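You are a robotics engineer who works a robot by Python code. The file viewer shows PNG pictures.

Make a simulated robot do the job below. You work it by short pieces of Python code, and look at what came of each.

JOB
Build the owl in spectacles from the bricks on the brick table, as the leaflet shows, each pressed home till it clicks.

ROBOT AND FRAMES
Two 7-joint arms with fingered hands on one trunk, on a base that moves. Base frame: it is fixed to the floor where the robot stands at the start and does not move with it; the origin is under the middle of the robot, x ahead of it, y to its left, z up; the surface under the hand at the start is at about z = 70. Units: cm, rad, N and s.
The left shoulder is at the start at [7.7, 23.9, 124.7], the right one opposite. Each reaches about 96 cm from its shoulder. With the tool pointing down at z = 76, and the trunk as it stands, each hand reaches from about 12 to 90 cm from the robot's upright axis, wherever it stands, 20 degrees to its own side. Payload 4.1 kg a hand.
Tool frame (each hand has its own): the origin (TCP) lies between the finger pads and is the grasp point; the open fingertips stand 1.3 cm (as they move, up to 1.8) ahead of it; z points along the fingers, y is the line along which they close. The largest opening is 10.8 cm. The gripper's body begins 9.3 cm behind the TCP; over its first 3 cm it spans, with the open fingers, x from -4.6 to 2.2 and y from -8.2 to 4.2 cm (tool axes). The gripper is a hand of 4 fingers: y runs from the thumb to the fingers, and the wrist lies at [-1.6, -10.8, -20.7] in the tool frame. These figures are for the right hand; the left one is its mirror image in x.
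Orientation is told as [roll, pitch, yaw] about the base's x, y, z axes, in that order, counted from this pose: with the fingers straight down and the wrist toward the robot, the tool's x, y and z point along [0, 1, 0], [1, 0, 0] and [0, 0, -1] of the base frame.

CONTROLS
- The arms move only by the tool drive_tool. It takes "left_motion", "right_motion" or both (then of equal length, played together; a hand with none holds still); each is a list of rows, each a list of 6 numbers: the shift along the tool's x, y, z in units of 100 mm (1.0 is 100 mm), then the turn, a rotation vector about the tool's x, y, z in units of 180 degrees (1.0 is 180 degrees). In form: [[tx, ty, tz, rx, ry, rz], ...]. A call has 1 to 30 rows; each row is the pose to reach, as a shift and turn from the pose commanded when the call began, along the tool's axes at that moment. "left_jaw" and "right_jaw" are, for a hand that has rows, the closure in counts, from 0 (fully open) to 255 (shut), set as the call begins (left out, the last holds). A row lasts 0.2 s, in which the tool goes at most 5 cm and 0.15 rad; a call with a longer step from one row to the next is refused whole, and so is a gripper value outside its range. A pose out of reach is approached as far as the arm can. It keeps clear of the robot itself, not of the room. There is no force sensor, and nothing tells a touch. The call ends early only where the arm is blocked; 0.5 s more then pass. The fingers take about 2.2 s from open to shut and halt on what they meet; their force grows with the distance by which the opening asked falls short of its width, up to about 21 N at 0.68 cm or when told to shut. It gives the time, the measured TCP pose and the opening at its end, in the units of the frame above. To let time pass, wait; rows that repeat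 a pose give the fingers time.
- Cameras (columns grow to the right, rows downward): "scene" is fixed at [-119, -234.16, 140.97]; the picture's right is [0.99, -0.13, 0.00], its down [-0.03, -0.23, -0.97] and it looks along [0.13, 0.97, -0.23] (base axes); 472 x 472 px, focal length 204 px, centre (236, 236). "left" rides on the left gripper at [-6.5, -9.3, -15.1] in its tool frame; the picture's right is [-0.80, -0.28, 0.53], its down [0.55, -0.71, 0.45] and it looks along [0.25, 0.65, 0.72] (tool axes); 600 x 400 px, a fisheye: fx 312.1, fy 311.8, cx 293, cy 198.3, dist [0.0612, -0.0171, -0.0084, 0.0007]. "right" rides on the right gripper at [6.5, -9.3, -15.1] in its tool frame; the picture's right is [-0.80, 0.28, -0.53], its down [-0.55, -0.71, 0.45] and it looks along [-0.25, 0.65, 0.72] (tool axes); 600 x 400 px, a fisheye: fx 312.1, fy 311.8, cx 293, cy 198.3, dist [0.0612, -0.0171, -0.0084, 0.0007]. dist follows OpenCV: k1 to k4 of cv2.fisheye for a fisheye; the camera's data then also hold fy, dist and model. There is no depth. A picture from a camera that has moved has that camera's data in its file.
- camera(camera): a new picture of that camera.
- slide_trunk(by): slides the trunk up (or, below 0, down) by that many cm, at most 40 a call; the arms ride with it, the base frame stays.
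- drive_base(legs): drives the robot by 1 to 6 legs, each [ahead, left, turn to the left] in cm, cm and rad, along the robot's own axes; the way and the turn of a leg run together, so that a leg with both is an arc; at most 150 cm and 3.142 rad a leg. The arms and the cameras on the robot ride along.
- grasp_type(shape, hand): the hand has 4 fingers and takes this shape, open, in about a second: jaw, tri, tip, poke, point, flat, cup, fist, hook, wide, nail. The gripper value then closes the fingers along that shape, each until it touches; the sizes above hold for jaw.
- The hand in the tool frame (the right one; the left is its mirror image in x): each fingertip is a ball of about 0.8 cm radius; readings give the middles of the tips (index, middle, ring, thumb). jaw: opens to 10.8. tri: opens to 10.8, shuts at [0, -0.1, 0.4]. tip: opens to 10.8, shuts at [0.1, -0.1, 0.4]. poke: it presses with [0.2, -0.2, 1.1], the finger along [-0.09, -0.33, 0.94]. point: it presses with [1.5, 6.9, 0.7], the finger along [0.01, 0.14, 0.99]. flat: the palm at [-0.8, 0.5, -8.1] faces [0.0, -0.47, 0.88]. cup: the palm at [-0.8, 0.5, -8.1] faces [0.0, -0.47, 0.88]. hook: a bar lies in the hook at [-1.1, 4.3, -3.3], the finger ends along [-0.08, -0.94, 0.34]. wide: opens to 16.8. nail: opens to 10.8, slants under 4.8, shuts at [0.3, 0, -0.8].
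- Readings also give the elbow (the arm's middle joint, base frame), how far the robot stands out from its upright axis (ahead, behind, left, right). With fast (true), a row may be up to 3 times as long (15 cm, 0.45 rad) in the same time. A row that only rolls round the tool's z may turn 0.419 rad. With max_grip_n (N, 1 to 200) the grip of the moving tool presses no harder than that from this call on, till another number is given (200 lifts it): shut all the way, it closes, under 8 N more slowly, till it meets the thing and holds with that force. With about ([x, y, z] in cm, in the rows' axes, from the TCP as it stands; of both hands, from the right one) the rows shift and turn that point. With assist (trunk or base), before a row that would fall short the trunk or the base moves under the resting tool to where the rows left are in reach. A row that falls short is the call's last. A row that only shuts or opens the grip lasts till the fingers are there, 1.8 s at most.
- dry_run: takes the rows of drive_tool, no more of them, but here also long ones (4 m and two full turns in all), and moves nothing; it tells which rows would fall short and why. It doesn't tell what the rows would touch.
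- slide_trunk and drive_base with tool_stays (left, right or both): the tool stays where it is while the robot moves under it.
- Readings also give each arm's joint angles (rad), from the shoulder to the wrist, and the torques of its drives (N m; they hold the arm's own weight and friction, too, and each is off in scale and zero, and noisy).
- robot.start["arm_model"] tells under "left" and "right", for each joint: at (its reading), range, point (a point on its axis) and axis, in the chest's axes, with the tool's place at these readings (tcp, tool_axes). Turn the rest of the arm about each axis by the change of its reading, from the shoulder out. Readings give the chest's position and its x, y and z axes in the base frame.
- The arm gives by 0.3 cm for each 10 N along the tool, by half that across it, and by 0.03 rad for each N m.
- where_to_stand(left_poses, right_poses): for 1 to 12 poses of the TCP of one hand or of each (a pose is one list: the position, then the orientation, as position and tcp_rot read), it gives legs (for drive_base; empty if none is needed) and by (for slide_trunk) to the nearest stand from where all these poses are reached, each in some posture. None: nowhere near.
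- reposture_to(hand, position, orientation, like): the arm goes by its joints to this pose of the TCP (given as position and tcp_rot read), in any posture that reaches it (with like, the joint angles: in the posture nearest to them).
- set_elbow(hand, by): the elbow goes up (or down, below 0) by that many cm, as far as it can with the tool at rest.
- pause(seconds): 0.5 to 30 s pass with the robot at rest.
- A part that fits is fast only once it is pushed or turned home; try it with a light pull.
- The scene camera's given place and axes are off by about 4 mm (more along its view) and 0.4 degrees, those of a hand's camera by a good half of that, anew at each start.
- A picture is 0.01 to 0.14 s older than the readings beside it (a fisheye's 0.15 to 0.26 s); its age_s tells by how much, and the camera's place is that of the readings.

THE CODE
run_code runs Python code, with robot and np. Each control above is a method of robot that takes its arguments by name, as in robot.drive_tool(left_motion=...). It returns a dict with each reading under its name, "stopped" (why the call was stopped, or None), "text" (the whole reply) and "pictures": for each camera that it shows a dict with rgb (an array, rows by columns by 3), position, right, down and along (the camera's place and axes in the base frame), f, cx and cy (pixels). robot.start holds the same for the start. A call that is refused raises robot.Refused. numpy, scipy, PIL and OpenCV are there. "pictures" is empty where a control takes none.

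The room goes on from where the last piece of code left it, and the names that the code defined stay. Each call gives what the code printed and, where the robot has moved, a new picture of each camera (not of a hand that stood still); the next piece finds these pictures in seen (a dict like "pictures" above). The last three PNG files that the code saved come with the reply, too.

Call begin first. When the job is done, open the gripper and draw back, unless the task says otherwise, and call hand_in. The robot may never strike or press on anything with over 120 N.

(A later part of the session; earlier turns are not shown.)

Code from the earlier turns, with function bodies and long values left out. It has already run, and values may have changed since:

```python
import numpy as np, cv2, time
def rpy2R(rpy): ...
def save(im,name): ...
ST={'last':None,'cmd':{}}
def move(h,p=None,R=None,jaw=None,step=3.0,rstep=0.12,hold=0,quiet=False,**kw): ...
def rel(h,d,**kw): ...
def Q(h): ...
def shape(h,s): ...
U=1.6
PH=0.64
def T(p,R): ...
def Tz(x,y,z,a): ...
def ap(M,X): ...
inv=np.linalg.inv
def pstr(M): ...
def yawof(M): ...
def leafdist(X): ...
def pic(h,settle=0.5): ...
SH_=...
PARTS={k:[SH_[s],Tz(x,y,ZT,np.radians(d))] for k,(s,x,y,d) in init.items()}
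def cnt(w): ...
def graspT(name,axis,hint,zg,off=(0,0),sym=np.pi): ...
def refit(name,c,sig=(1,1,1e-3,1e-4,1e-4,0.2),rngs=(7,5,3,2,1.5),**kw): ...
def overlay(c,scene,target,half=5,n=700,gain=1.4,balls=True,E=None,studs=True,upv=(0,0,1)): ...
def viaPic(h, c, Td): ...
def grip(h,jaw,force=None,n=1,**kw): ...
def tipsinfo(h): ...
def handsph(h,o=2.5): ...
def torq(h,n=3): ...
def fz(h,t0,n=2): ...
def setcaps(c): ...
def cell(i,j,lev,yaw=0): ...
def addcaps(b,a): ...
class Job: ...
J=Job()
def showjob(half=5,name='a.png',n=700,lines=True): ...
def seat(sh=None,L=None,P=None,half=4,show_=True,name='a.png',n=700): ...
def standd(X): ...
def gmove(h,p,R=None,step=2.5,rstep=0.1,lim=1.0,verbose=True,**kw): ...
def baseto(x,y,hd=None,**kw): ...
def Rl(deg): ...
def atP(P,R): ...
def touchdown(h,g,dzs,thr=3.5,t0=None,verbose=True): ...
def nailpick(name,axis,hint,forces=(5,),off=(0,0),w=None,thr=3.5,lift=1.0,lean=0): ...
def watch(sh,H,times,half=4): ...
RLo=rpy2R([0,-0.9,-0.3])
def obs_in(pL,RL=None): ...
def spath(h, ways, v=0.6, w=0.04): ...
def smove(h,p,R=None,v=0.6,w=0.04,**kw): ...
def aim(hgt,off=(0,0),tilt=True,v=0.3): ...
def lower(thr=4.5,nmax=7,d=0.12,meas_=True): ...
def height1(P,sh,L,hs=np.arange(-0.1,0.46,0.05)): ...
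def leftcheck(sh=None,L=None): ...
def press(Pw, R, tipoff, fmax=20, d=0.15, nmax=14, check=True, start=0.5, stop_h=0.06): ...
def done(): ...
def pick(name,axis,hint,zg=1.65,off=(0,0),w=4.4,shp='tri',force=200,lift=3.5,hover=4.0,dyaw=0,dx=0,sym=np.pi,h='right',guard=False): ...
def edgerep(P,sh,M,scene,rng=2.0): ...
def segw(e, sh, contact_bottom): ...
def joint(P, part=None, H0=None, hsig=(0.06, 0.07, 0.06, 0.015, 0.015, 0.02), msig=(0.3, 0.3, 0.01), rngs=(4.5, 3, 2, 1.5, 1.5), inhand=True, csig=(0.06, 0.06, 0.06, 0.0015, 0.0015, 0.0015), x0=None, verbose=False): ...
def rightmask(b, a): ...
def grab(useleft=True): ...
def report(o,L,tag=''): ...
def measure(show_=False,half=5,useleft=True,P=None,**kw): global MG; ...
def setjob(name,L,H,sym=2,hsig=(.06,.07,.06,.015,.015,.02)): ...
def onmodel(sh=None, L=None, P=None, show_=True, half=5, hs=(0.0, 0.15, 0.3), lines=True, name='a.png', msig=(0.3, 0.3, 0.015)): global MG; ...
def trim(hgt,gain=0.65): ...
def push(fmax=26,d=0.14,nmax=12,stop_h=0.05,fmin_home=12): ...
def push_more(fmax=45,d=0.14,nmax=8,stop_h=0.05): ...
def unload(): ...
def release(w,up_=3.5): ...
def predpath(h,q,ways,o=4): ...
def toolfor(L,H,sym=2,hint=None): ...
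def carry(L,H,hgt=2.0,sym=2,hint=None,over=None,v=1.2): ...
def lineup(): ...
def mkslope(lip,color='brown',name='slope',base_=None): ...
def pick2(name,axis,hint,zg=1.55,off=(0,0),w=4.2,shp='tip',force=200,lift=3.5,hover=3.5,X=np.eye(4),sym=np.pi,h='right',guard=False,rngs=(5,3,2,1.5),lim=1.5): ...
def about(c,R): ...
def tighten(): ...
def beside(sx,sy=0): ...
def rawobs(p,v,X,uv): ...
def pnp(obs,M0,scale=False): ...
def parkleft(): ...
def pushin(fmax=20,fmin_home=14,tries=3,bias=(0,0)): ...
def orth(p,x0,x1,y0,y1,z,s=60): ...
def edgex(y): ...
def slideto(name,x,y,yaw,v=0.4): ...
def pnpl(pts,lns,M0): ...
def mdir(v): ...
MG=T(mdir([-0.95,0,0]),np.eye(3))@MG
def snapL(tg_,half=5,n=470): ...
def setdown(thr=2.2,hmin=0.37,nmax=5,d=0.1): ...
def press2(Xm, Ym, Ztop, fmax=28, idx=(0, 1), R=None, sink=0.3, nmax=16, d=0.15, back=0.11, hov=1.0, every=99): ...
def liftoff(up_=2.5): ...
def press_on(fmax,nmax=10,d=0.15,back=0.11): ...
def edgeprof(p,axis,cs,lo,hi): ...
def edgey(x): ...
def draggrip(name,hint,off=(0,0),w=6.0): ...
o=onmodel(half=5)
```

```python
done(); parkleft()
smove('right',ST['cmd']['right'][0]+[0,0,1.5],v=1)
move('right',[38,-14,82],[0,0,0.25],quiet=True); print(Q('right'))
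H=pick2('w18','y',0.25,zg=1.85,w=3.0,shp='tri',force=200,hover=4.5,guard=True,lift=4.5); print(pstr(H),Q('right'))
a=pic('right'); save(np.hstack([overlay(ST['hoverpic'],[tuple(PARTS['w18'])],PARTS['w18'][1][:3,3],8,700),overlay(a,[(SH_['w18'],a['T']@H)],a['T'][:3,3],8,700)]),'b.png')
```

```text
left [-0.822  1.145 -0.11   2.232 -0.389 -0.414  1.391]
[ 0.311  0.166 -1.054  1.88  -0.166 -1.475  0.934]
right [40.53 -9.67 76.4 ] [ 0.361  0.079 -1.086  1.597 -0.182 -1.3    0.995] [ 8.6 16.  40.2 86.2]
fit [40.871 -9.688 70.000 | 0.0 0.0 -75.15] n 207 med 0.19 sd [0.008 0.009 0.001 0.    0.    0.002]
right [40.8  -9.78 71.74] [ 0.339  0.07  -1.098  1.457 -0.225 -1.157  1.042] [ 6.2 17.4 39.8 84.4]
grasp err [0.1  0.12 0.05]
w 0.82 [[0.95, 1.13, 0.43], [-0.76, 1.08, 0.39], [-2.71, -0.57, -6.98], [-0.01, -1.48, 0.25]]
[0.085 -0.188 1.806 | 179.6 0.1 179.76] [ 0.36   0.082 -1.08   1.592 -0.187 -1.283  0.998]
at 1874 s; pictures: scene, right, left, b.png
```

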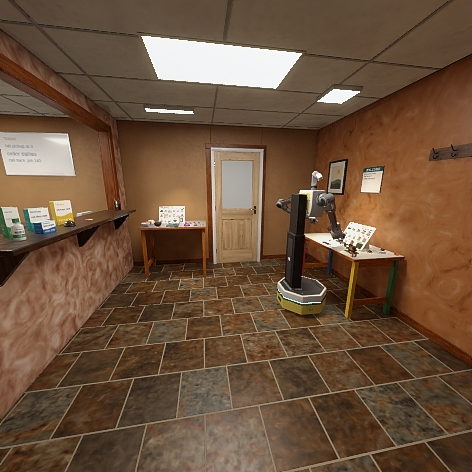

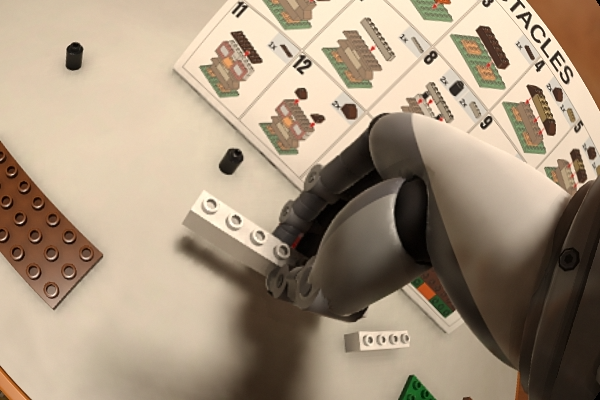

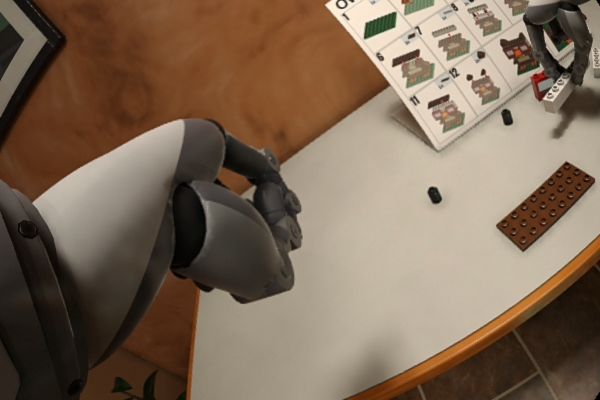

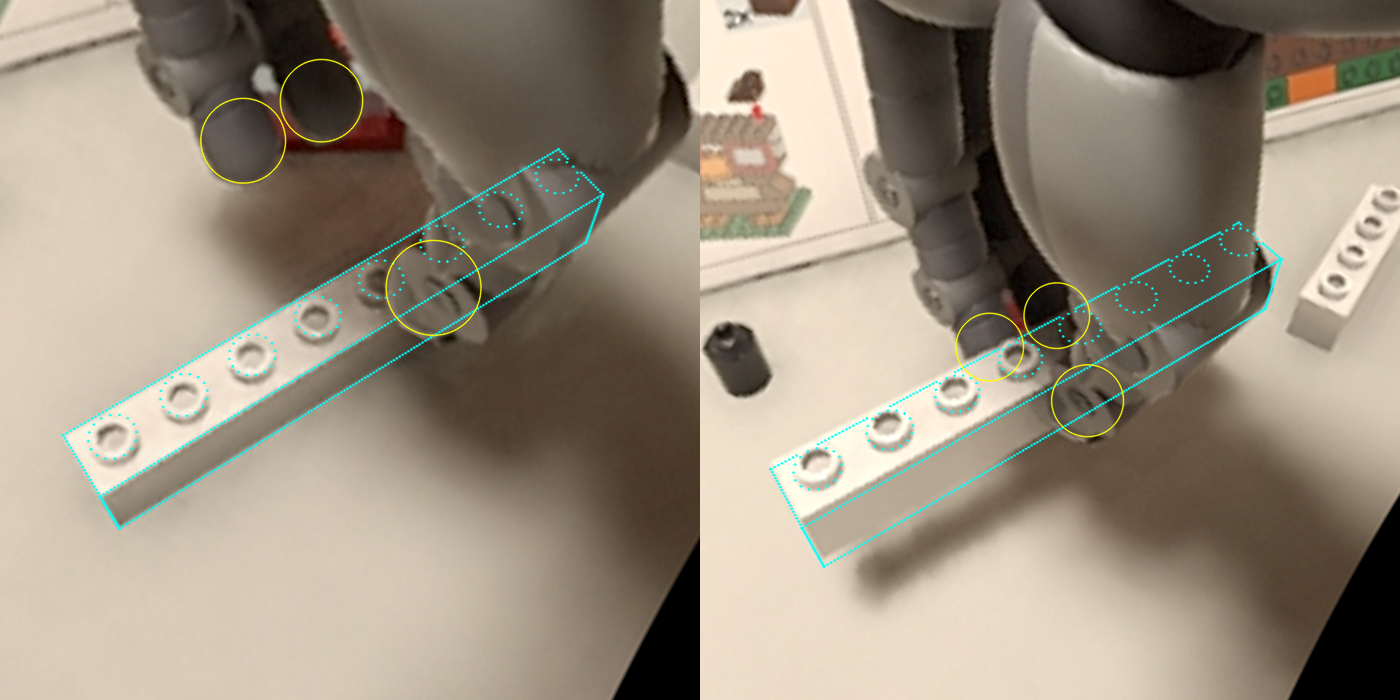

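```python
L=cell(3.5,3,12)
smove('right',[39.5,-12,82.5],v=0.9)
carry(L,H,hgt=1.8,sym=2,over=2.8)
obs_in([38,-18.5,83.5])
setjob('w18',L,H,sym=2,hsig=(0.08,0.08,0.08,0.05,0.02,0.02))
measure(True,8); tipsinfo('right')
```

```text
right [ 40.08 -34.03  81.39] [ 0.148  0.449 -0.82   2.051 -0.157 -1.477  1.066]
left [ 38.18 -18.75  83.17] [-0.126  0.297 -0.799  1.651 -1.808 -0.504  1.984] [-5.85, 13.87, 91.9] [16.4 20.3 45.4 77.4]
   off [ 0.01 -0.2   2.  ] rot [-0.6 -0.1  0.8] | dH [-0.01  0.02 -0.03] [ 0.6  0.1 -0.5] | dG [ 0.04 -0.  ] -0.0 | zmax 1.3 n 406
w 0.84 [[0.85, 1.11, 0.47], [-0.8, 1.09, 0.33], [-2.71, -0.57, -6.98], [-0.01, -1.48, 0.25]]
at 1888 s; pictures: scene, right, left, a.png
```

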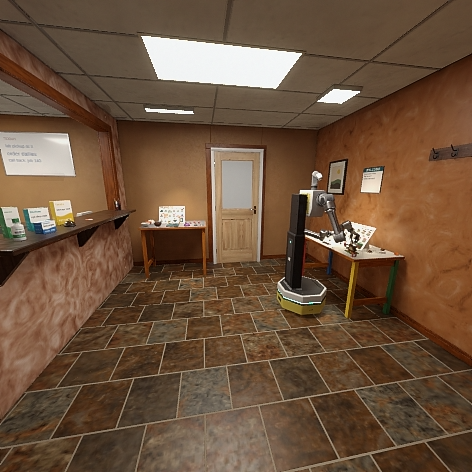

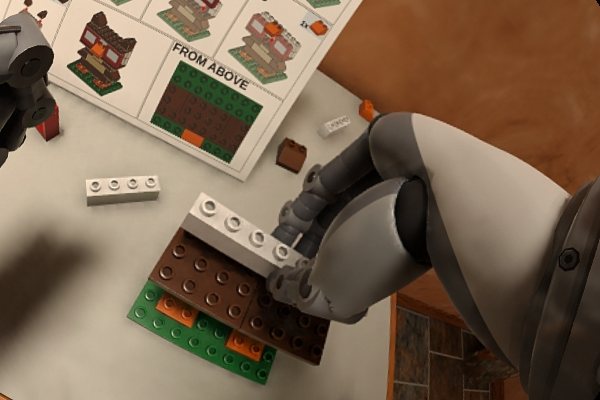

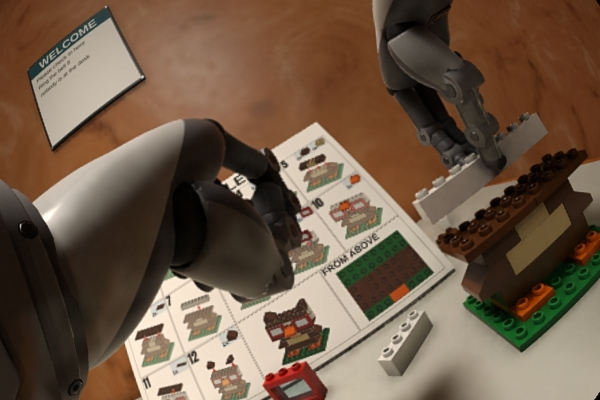

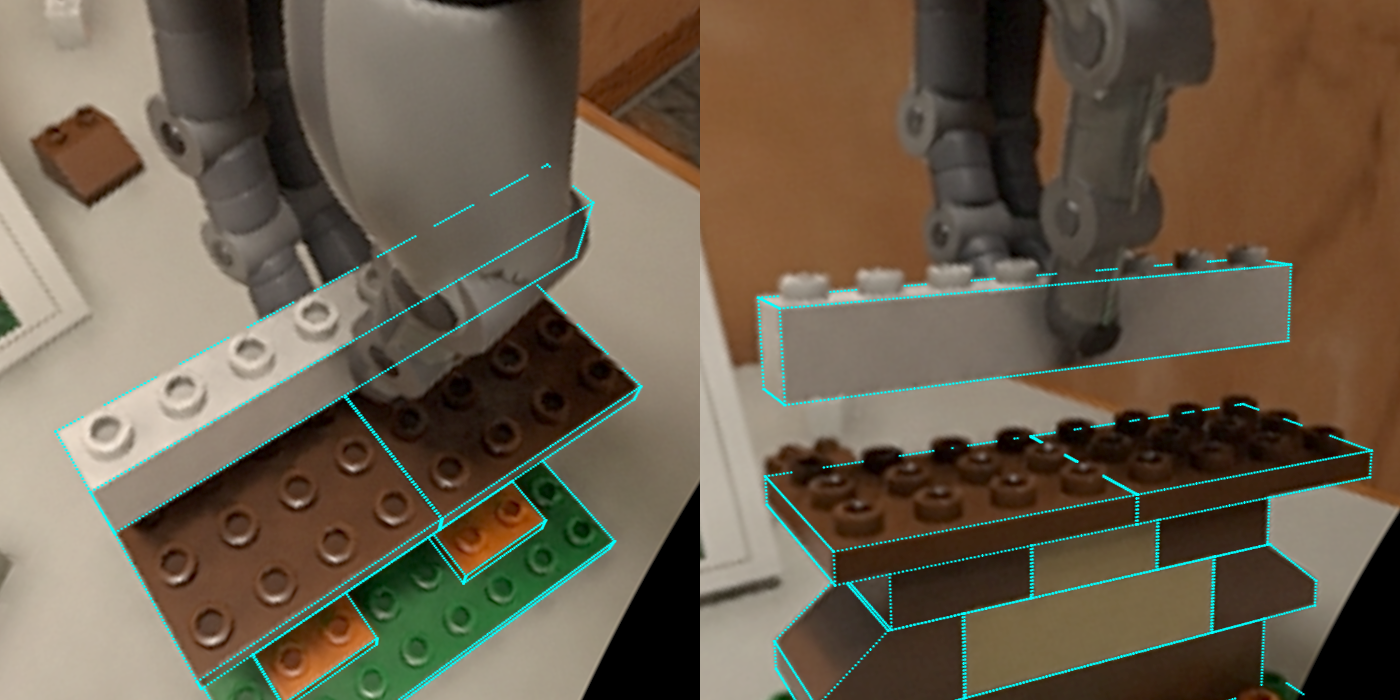

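```python
def pstep(d,F,back=0.15):
    # go down by d; cancel a little of the sideways force that builds up
    dv=np.array([0,0,-d],float)
    if F[2]>4: dv[:2]=np.clip(0.3*0.015*np.array(F[:2])*1.0,-0.035,0.035)
    rel('right',dv,quiet=True,tol=3)
def push(fmax=26,d=0.14,nmax=12,stop_h=0.05,fmin_home=12):
    t0=torq('right',3); n=0; home=0; F=np.zeros(3)
    for i in range(nmax):
        pstep(d,F); n+=1; F=fz('right',t0,2); print('F',F.round(1),end='')
        if F[2]>6: J.hsig=(.08,.08,.15,.03,.03,.025)
        measure(rngs=(3.5,2,1.5))
        if F[2]>6: J.H0=J.H
        if F[2]>3 and J.err[2]>0.385 and (np.abs(J.err[:2]).max()>0.1 or F[2]>7): print('  on top of the studs'); break
        if J.err[2]<stop_h and F[2]>fmin_home: home+=1
        if F[2]>fmax or home>=1: break
    J.t0=t0; J.F=F
def push_more(fmax=45,d=0.14,nmax=8,stop_h=0.05):
    for i in range(nmax):
        pstep(d,J.F); F=fz('right',J.t0,2); print('F',F.round(1),end=''); measure(rngs=(5,3,2,1.5)); J.H0=J.H; J.F=F
        if F[2]>fmax or J.err[2]<stop_h: break
J.H0=J.H; J.hsig=(0.04,0.04,0.05,0.025,0.01,0.01)
lineup()
pushin(fmax=27,fmin_home=20); tipsinfo('right')
showjob(8)
```

```text
off [0.   0.12 1.  ] rot [0.6 0.2 0.2] | dH [ 0.01 -0.    0.  ] [-0.4  0.2 -0.5] | dG [-0.03  0.  ] -0.0 | zmax 1.9 n 424
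   off [-0.07 -0.03  0.62] rot [0.2 0.3 0.2] | dH [0.01 0.   0.01] [-0.4  0.3 -0.4] | dG [ 0.01 -0.  ] 0.0 | zmax 0.9 n 402
   off [ 0.04 -0.08  0.53] rot [-0.6  0.2  0.2] | dH [0.02 0.01 0.02] [-0.3  0.2 -0.4] | dG [-0.02  0.02] -0.1 | zmax 0.5 n 425
F [-0.2  0.1  1.8]   off [ 0.02 -0.01  0.4 ] rot [-0.5 -0.1 -0.1] | dH [ 0.01  0.01 -0.01] [-0.3 -0.  -0.4] | dG [0.08 0.05] 0.3 | zmax 1.4 n 395
F [-0.3  0.1  3.4]   off [ 0.02 -0.02  0.39] rot [-0.6 -0.1 -0.1] | dH [ 0.01  0.01 -0.01] [-0.3 -0.  -0.4] | dG [0.01 0.  ] 0.0 | zmax 1.5 n 409
F [-1.6 -0.   6.9]   off [ 0.02 -0.01  0.37] rot [-0.6 -0.  -0.1] | dH [ 0.02  0.02 -0.01] [-0.2  0.2 -0.6] | dG [-0.02 -0.05] 0.0 | zmax 1.0 n 417
F [-3.4 -0.7 12.1]   off [0.02 0.01 0.35] rot [-0.6 -0.1  0. ] | dH [-0.01  0.   -0.04] [ 0.1 -0.  -0.1] | dG [-0.01  0.01] 0.0 | zmax 0.8 n 387
F [-3.3 -0.8 11.9]   off [0.01 0.   0.35] rot [-0.7 -0.1 -0. ] | dH [-0. -0. -0.] [0.1 0.  0. ] | dG [0. 0.] -0.0 | zmax 0.8 n 394
F [-2.7 -1.1 14.7]   off [ 0.02 -0.01  0.35] rot [-0.4 -0.  -0. ] | dH [ 0.    0.01 -0.04] [-0.2  0.  -0. ] | dG [0.02 0.01] -0.0 | zmax 1.7 n 388
F [-6.5 -1.8 20.9]   off [ 0.01 -0.    0.33] rot [-0.7 -0.1  0.1] | dH [ 0.01 -0.02 -0.04] [ 0.3 -0.2 -0. ] | dG [0.   0.01] -0.0 | zmax 1.6 n 368
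F [-4.6 -0.4 21.9]   off [0.02 0.01 0.31] rot [-0.5 -0.1  0. ] | dH [-0.04  0.03  0.03] [-0.2  0.1  0.2] | dG [-0.08  0.01] 0.1 | zmax 0.5 n 392
F [-6.6 -0.3 27.7]   off [0.02 0.01 0.3 ] rot [-0.5 -0.1 -0. ] | dH [-0.    0.01 -0.02] [ 0. -0.  0.] | dG [-0.01 -0.  ] 0.0 | zmax 0.6 n 385
w 0.84 [[0.99, 1.14, 0.41], [-0.94, 1.16, 0.35], [-2.71, -0.57, -6.98], [-0.01, -1.48, 0.25]]
at 1915 s; pictures: scene, right, a.png
```

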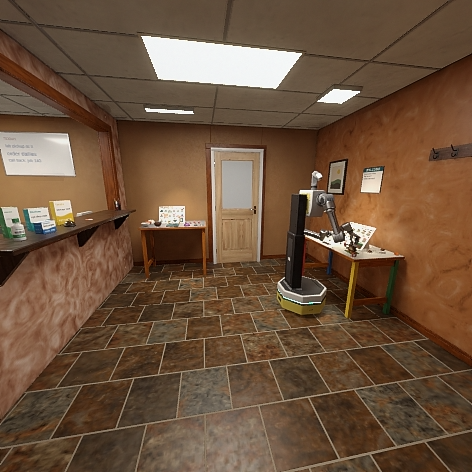

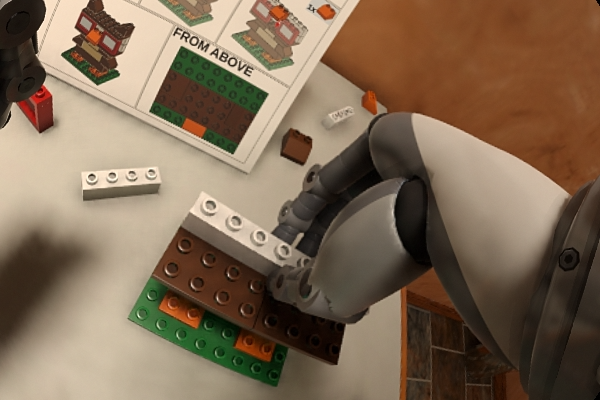

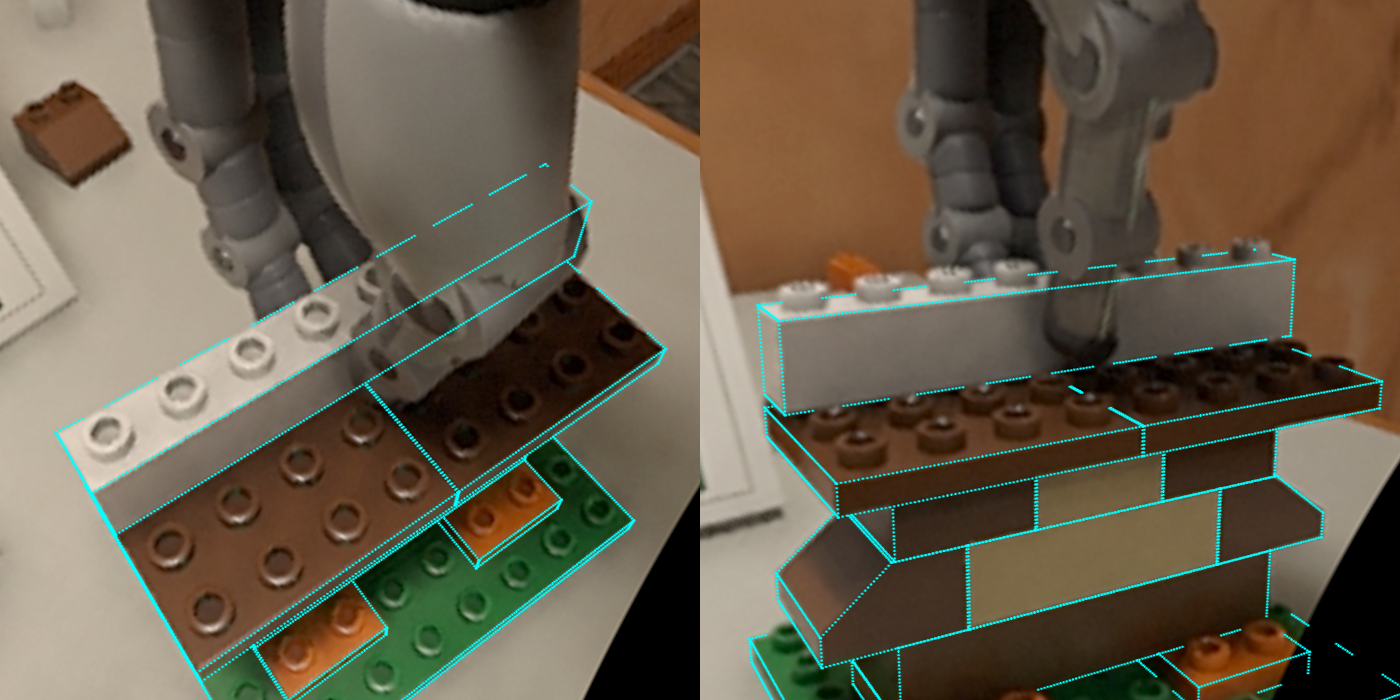

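```python
push_more(fmax=38,nmax=7); tipsinfo('right')
showjob(8)
```

```text
F [-7.5 -1.8 30.3]   off [0.03 0.01 0.28] rot [-0.2 -0.1 -0. ] | dH [-0.01 -0.01 -0.06] [-0.2  0.  -0.1] | dG [ 0.02 -0.07] -0.0 | zmax 1.4 n 367
F [-7.6 -0.6 29.9]   off [0.04 0.   0.1 ] rot [-0.1  0.5 -0. ] | dH [0.01 0.01 0.02] [-0.2  0.5  0.1] | dG [-0.04  0.05] -0.1 | zmax 1.5 n 341
F [-7.9 -0.4 31.7]   off [0.04 0.   0.09] rot [-0.   0.4 -0.1] | dH [ 0.  0. -0.] [-0.1 -0.1  0. ] | dG [-0.01  0.  ] -0.0 | zmax 1.6 n 345
F [-7.1 -0.7 34.3]   off [ 0.04 -0.01  0.09] rot [ 0.   0.3 -0.2] | dH [ 0.    0.02 -0.01] [-0.  -0.1  0.1] | dG [-0.  0.] -0.0 | zmax 1.5 n 338
F [-8.4 -1.  39.8]   off [ 0.03 -0.    0.09] rot [ 0.2  0.4 -0.1] | dH [ 0.    0.03 -0.01] [-0.1  0.1 -0. ] | dG [ 0.02 -0.01] -0.0 | zmax 1.5 n 333
w 0.98 [[1.01, 1.13, 0.39], [-0.94, 1.16, 0.35], [-2.71, -0.57, -6.98], [0.02, -1.38, 0.3]]
at 1926 s; pictures: scene, a.png
```

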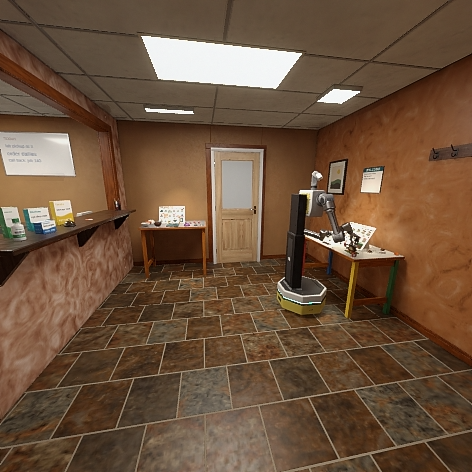

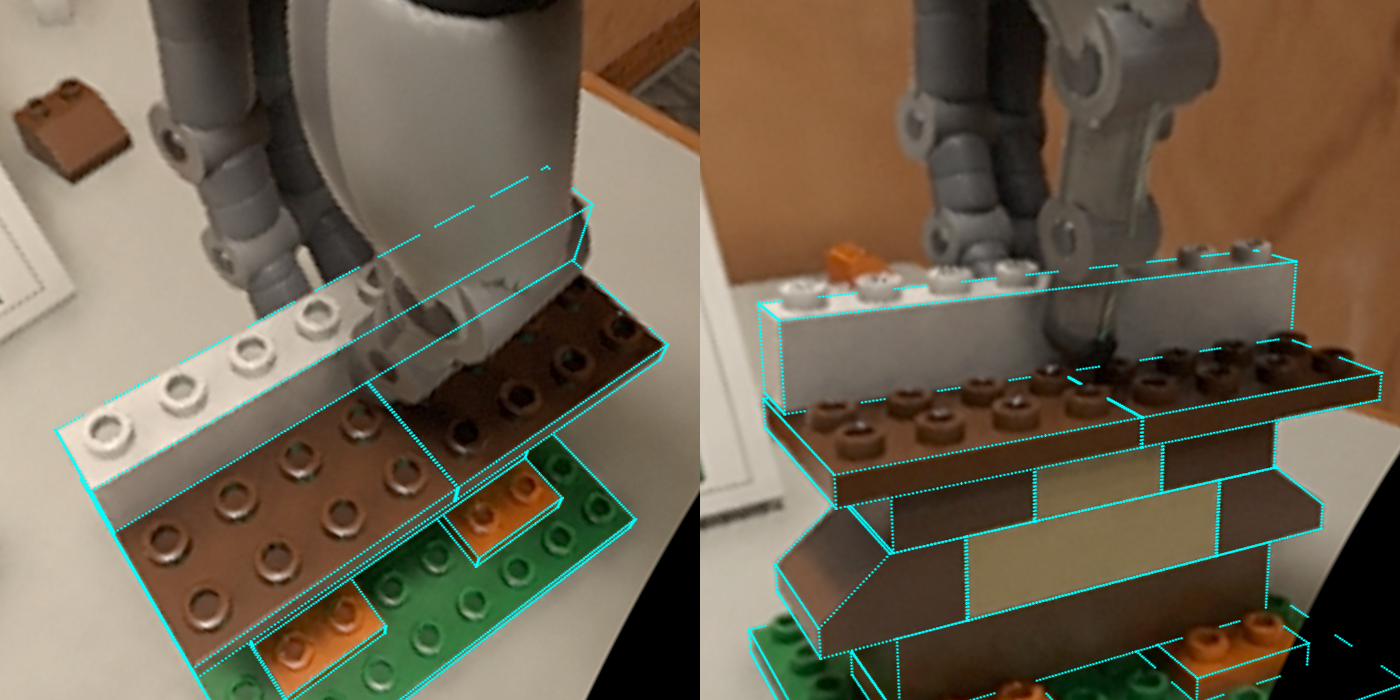

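```python
release(3.2,up_=3.0)
o=onmodel(half=8)
```

```text
unloaded [-0.4  0.2  0.6]
  seat off [0.01 0.   0.09] rot [-0.   0.4  0. ] | dH [ 0.01  0.   -0.06] [-0.   0.4  0. ] | dG [-0.19 -0.07] -0.5 | zmax 0.5 n 431
   corner heights [0.13 0.13 0.04 0.04] [1340, 1340, 1336]
at 1936 s; pictures: scene, right, a.png
```

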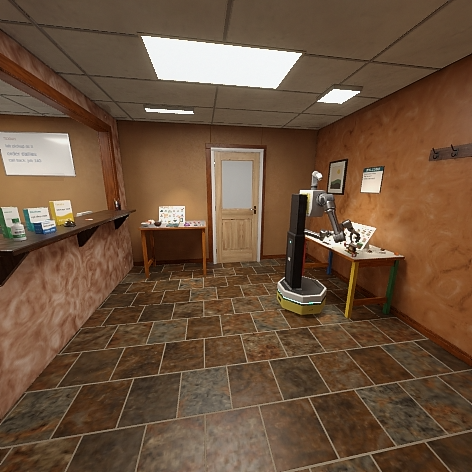

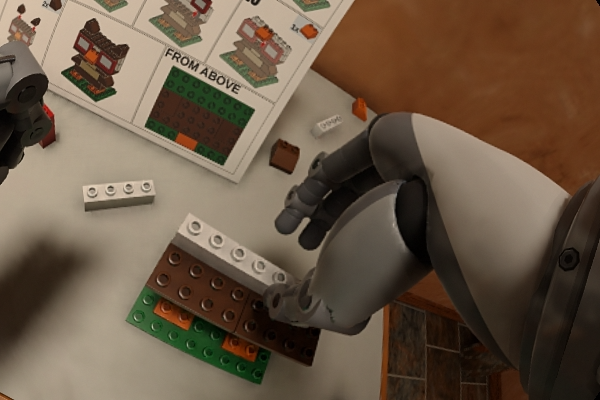

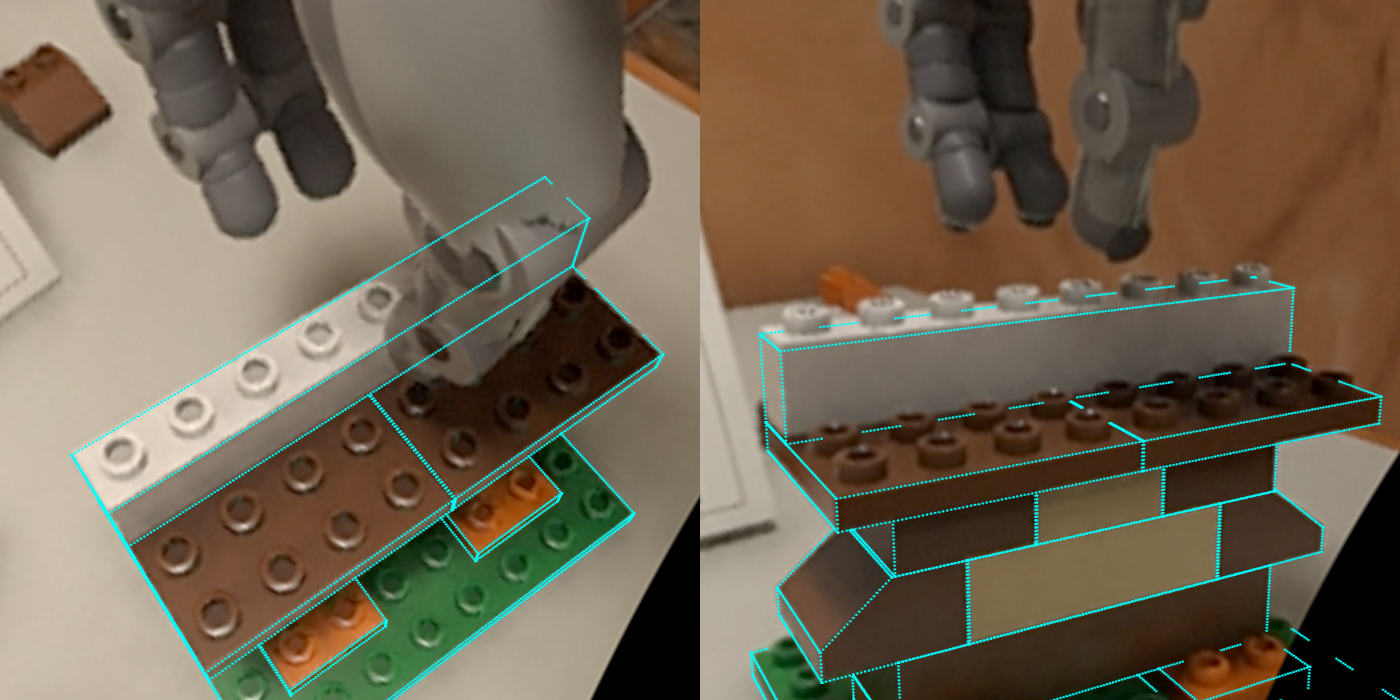

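```python
move('left',[38,-14.5,84],RLo,quiet=True,step=1.5)
grip('right',cnt(6.0),force=200,n=2)
press2(-2.4,0.8,15*PH+0.1+0.4,fmax=30,sink=0.08,back=0.15)
liftoff(1.6)
o=onmodel(half=8,show_=False)
press2(2.4,0.8,15*PH+0.03+0.4,fmax=30,sink=0.08,back=0.15)
liftoff(2.5)
move('left',[38,-18.5,83.5],RLo,quiet=True,step=1.5)
o=onmodel(half=8)
```

```text
tips [[-3.37, 0.96, 11.33], [-1.51, 0.85, 11.28]]
81.60/-0(1,-0) 81.44/-0(0,0) 81.40/2(0,-0) 81.43/5(-1,-1) 81.42/9(-1,-1) 81.26/12(-2,-2) 81.34/19(-3,-3) 81.32/22(-3,-3) 81.21/25(-4,-3) 81.17/27(-5,-4) 81.07/33(-5,-4)
unloaded [ 0.4 -0.3  2.7]
  seat off [ 0.01 -0.    0.06] rot [ 1.  -0.7  0.1] | dH [ 0.01 -0.   -0.24] [ 1.  -0.7  0.1] | dG [-0.08  0.02] -0.0 | zmax 1.2 n 364
   corner heights [-0.03 -0.    0.13  0.15] [1208, 1212, 1213]
tips [[1.4, 0.85, 11.22], [3.34, 0.75, 11.17]]
81.38/0(-0,-0) 81.38/2(0,0) 81.25/5(-1,-0) 81.25/10(-1,-1) 81.29/17(-4,-2) 81.18/18(-4,-2) 81.19/24(-5,-2) 81.16/25(-6,-2) 81.13/31(-7,-3)
unloaded [-0.2  0.1  3.3]
  seat off [0.01 0.   0.02] rot [ 0.7 -0.2  0.1] | dH [0.01 0.   0.02] [ 0.7 -0.2  0.1] | dG [ 0.03 -0.03] -0.0 | zmax 0.6 n 494
   corner heights [-0.01  0.01  0.03  0.05] [1654, 1652, 1649]
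at 1982 s; pictures: scene, right, a.png
```

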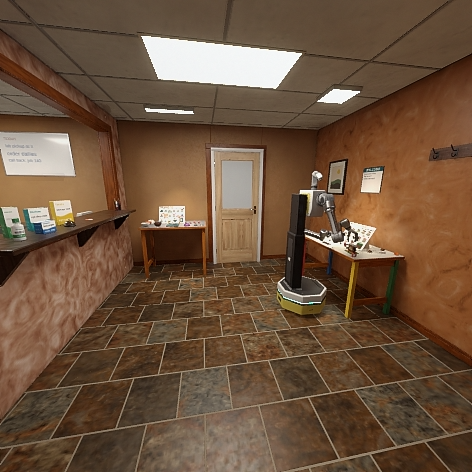

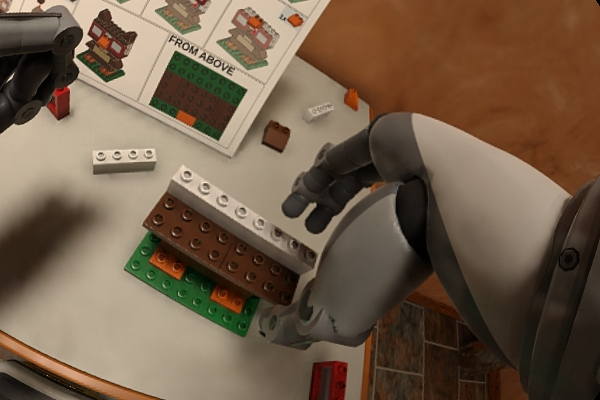

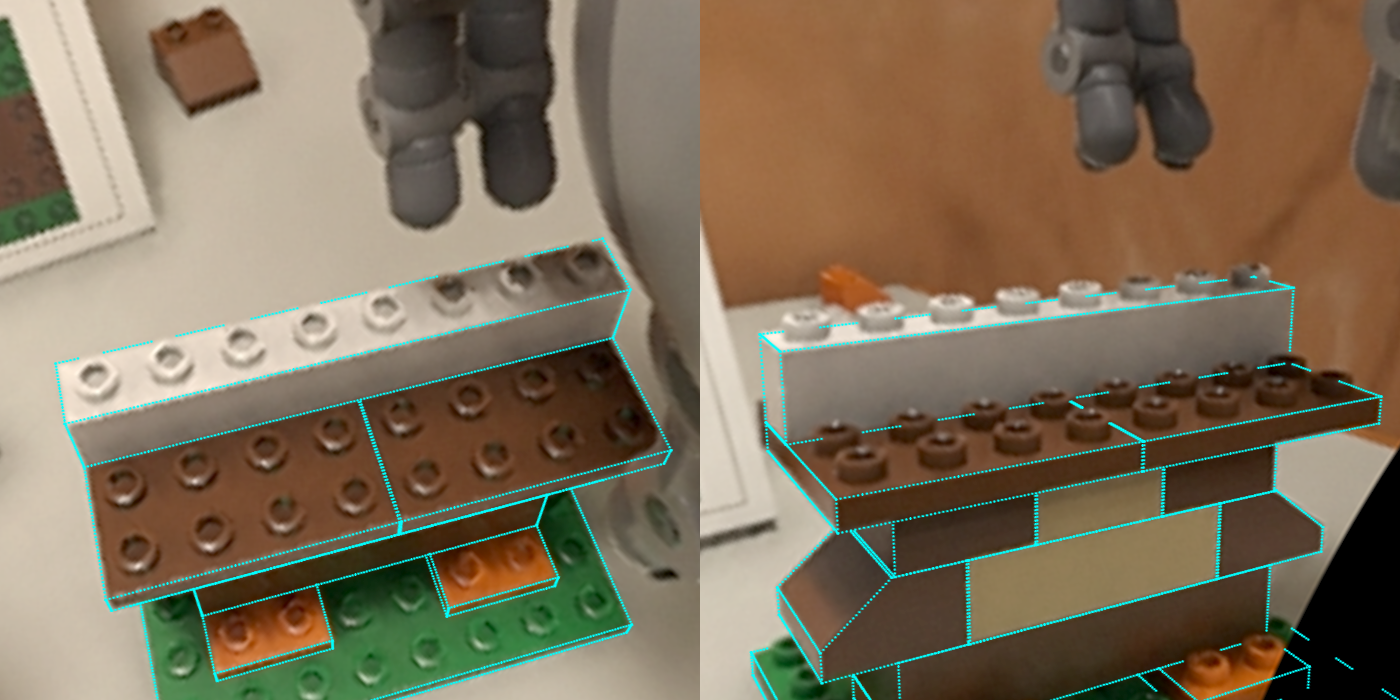

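```python
done(); parkleft()
smove('right',ST['cmd']['right'][0]+[0,0,1.5],v=1)
move('right',[37,-20,85],[0,0,0.6],quiet=True)
move('right',[42,-6,80],[0,0,1.0],quiet=True); print(Q('right'))
shape('right','tip')
PARTS['kA'][1]=Tz(*PARTS['kA'][1][:3,3],1.0-np.pi/2)
H=pick2('kA','y',1.0,zg=1.85,w=3.0,shp='tip',force=8,hover=3.5,guard=True,lift=3.5); print(pstr(H),Q('right'))
a=pic('right'); save(np.hstack([overlay(ST['hoverpic'],[tuple(PARTS['kA'])],PARTS['kA'][1][:3,3],4,700),overlay(a,[(SH_['blk'],a['T']@H)],a['T'][:3,3],4,700,gain=2)]),'b.png')
```

```text
left [-0.817  1.126 -0.11   2.239 -0.354 -0.421  1.337]
[ 0.625  0.229 -1.152  1.67   0.428 -1.054  0.389]
right [47.33 -2.   75.47] [ 0.71   0.08  -1.157  1.293  0.501 -0.859  0.295] [ 3.4  9.2 33.1 91.2]
fit [47.613 -1.859 70.000 | 0.0 -0.0 -32.70] n 27 med 0.12 sd [0.018 0.014 0.001 0.    0.    0.   ]
Traceback (most recent call last):
  File "code202", line 7, in <module>
    H=pick2('kA','y',1.0,zg=1.85,w=3.0,shp='tip',force=8,hover=3.5,guard=True,lift=3.5); print(pstr(H),Q('right'))
  File "code134", line 12, in pick2
    if guard: gmove(h,g[:3,3],g[:3,:3],step=1.2,lim=lim)
              ~~~~~^^^^^^^^^^^^^^^^^^^^^^^^^^^^^^^^^^^^^
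  File "code57", line 6, in gmove
    if min(c[:3])<lim or e>0.5: raise Short('predicted clearance %s at %s q %s'%(np.round(c,1),pp.round(1),q.round(2)))
                                ^^^^^^^^^^^^^^^^^^^^^^^^^^^^^^^^^^^^^^^^^^^^^^^^^^^^^^^^^^^^^^^^^^^^^^^^^^^^^^^^^^^^^^^
Short: predicted clearance [ 1.1 10.1 32.6 87.4] at [47.6 -1.8 71.7] q [ 0.7   0.04 -1.17  1.15  0.51 -0.75  0.26]
at 2000 s; pictures: scene, right, left
```

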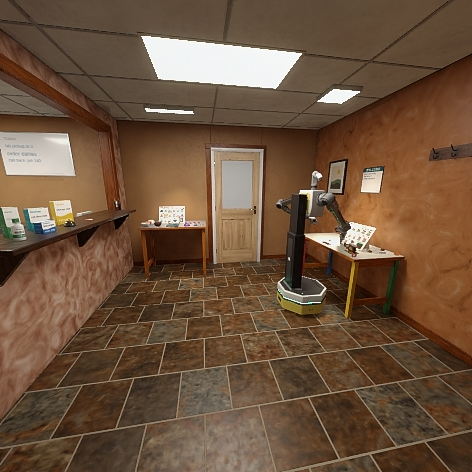

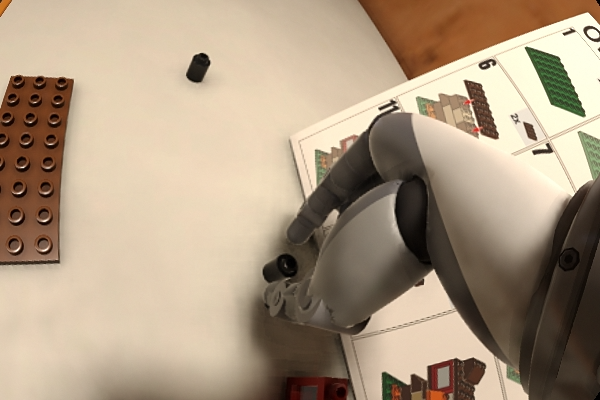

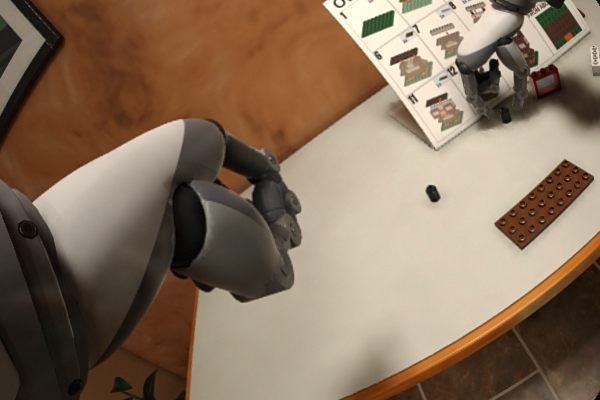

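```python
a=pic('right'); b=addcaps(pic('left',0),a)
refit('kA',a,rngs=(4,3,2,1.5))
tips=ap(a['T'],np.array(ST['last']['right_fingertips'])); print(tips.round(1),leafdist(tips).round(1))
C1,r1=handsph('right',2.5); d=leafdist(ap(a['T'],C1))-r1; k=np.argsort(d)[:4]; print(C1[k].round(1),r1[k],d[k].round(1))
save(np.hstack([overlay(p,[tuple(PARTS['kA'])],PARTS['kA'][1][:3,3]+[0,0,1],4,700,gain=1.8) for p in (a,b)]),'a.png')
```

```text
fit [47.668 -1.833 70.000 | 0.0 -0.0 -32.70] n 30 med 0.10 sd [0.015 0.012 0.001 0.    0.    0.   ]
[[48.6  0.  72.4]
 [48.  -2.6 77.8]
 [49.4 -3.8 78.7]
 [46.3 -3.8 72.4]] [3.3 6.4 5.7 5.5]
[[ 0.   3.3  0.4]
 [ 0.   4.  -3. ]
 [-2.8  2.5 -7. ]
 [ 0.   3.  -7. ]] [1.  2.  2.3 2.4] [1.7 2.  2.3 4. ]
at 2001 s; pictures: scene, a.png
```

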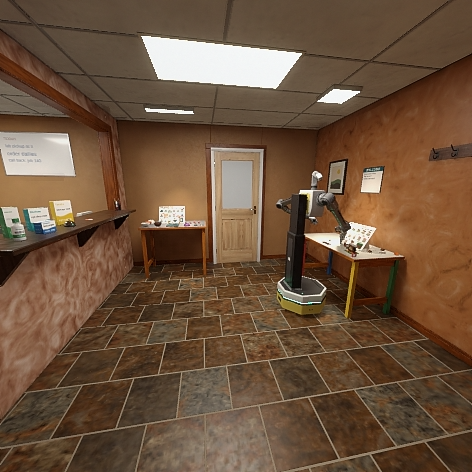

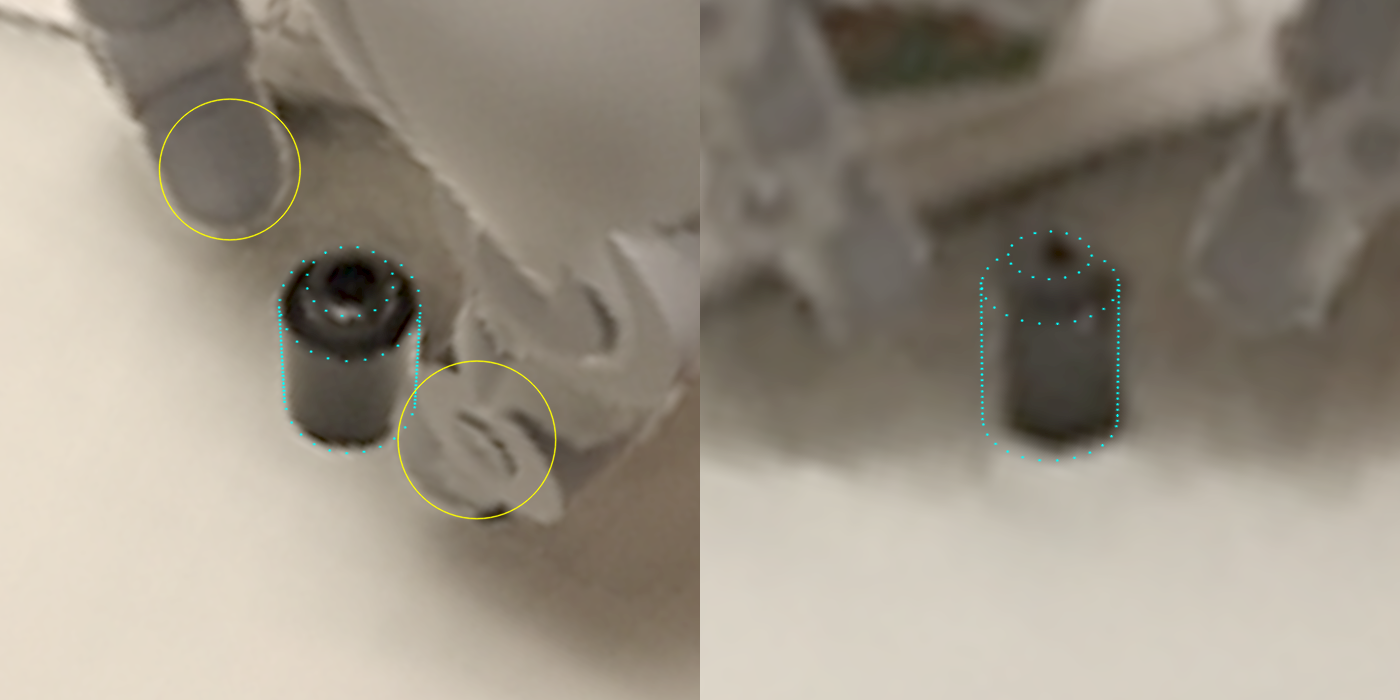

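```python
def finishpick(name,gd,force,lift=3.5,tol=0.1,n_=1):
    for i in range(3):
        b=pic('right'); e=gd[:3,3]-b['T'][:3,3]
        if np.abs(e).max()<tol: break
        g=viaPic('right',b,gd) if i==0 else T(ST['cmd']['right'][0]+0.8*e,ST['cmd']['right'][1]); smove('right',g[:3,3],g[:3,:3],v=0.4)
    b=pic('right'); print('err',(gd[:3,3]-b['T'][:3,3]).round(2)); H=inv(b['T'])@PARTS[name][1]
    grip('right',255,force=3,n=3); grip('right',255,force=force,n=3); tipsinfo('right')
    smove('right',ST['cmd']['right'][0]+[0,0,lift],v=0.5)
    tp=np.array(ST['last']['right_fingertips']); H[1,3]=(tp[:n_,1].mean()+tp[3,1])/2
    return H
H=finishpick('kA',graspT('kA','y',1.0,1.85)@T([-0.04,0,0],np.eye(3)),8); print(pstr(H))
a=pic('right'); b=addcaps(pic('left',0),a); tipsinfo('right')
save(np.hstack([overlay(p,[(SH_['blk'],a['T']@H)],a['T'][:3,3],4,700,gain=1.8) for p in (a,b)]),'a.png')
```

```text
err [0.07 0.09 0.03]
w 1.04 [[0.1, 1.08, 0.53], [-0.9, -0.27, -6.18], [-2.65, -0.46, -7.04], [-0.04, -1.58, 0.31]]
[0.038 -0.250 1.818 | 180.0 -0.3 -179.88]
w 0.94 [[0.1, 1.08, 0.53], [-0.88, -0.14, -6.27], [-2.72, -0.4, -7.02], [-0.04, -1.58, 0.31]]
at 2009 s; pictures: scene, right, a.png
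```

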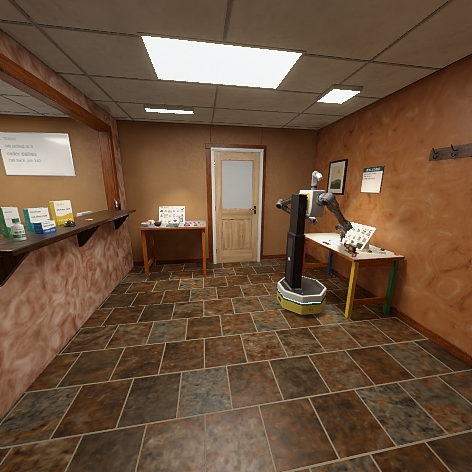

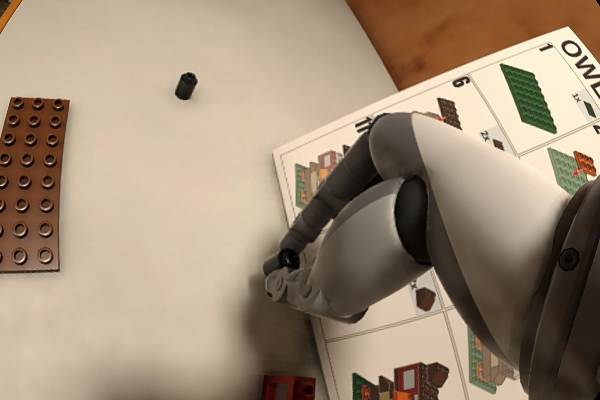

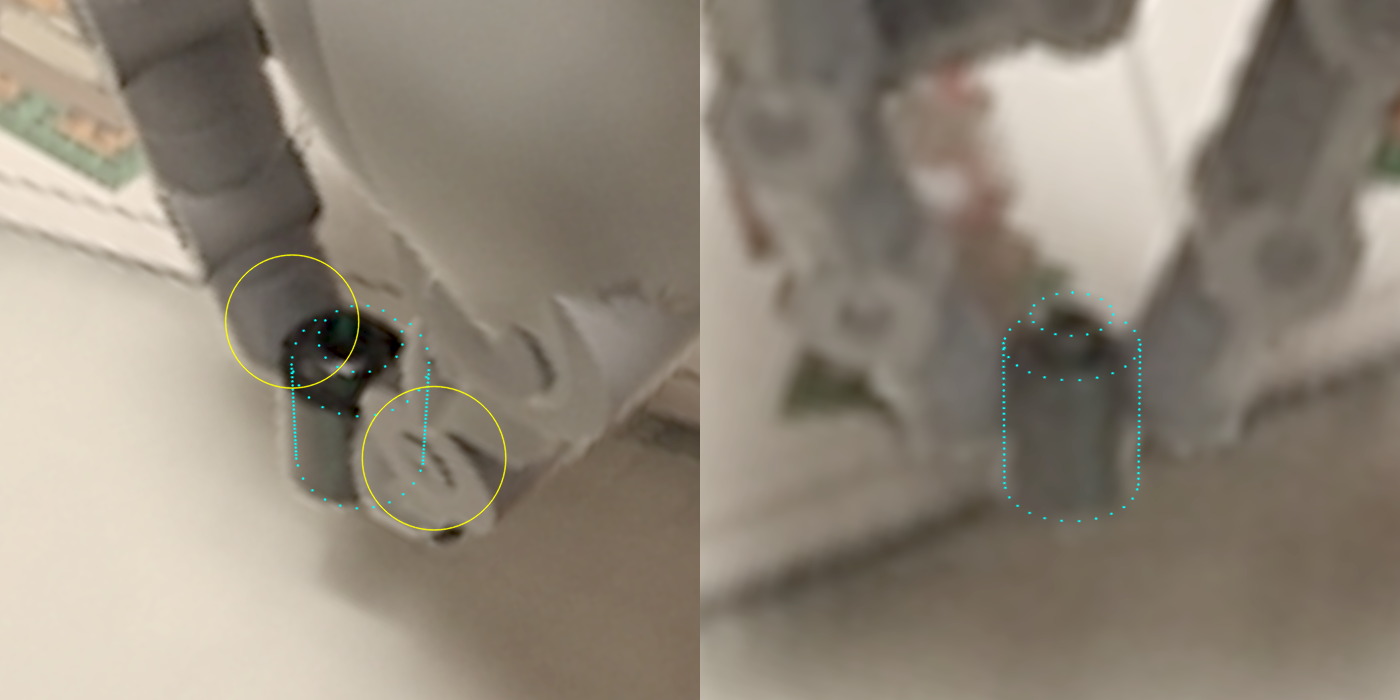

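```python
H[1,3]=-0.12; H[0,3]=0.1
smove('right',[43,-5,80],v=1.0)
smove('right',[38,-14,84],rpy2R([0,0,1.2]),v=1.2)
L=cell(1,2,12)
YM=yawof(MG)+np.pi/2
carry(Tz(0,-0.6,0,0)@L,H,hgt=2.6,sym=4,hint=YM+np.pi/2,over=3.6)
obs_in([37,-16.5,83.5])
setjob('kA',L,H,sym=4,hsig=(0.12,0.12,0.08,0.04,0.06,0.0005))
measure(True,4); tipsinfo('right')
```

```text
right [ 38.22 -29.8   82.17] [ 0.628  0.885 -1.157  2.058  1.068 -0.819 -0.274]
left [ 37.03 -16.71  83.19] [-0.18   0.325 -0.754  1.693 -1.874 -0.469  2.039] [-7.93, 14.7, 92.49] [17.5 21.6 46.7 77.5]
   off [ 0.24 -0.62  2.68] rot [ 3.3 -1.8  0. ] | dH [-0.   -0.04 -0.03] [ 1.8 -3.3  0. ] | dG [0.02 0.  ] 0.1 | zmax 0.5 n 48
w 0.95 [[0.1, 1.08, 0.53], [-0.88, -0.14, -6.27], [-2.72, -0.4, -7.02], [-0.01, -1.5, 0.35]]
at 2023 s; pictures: scene, right, left, a.png
```

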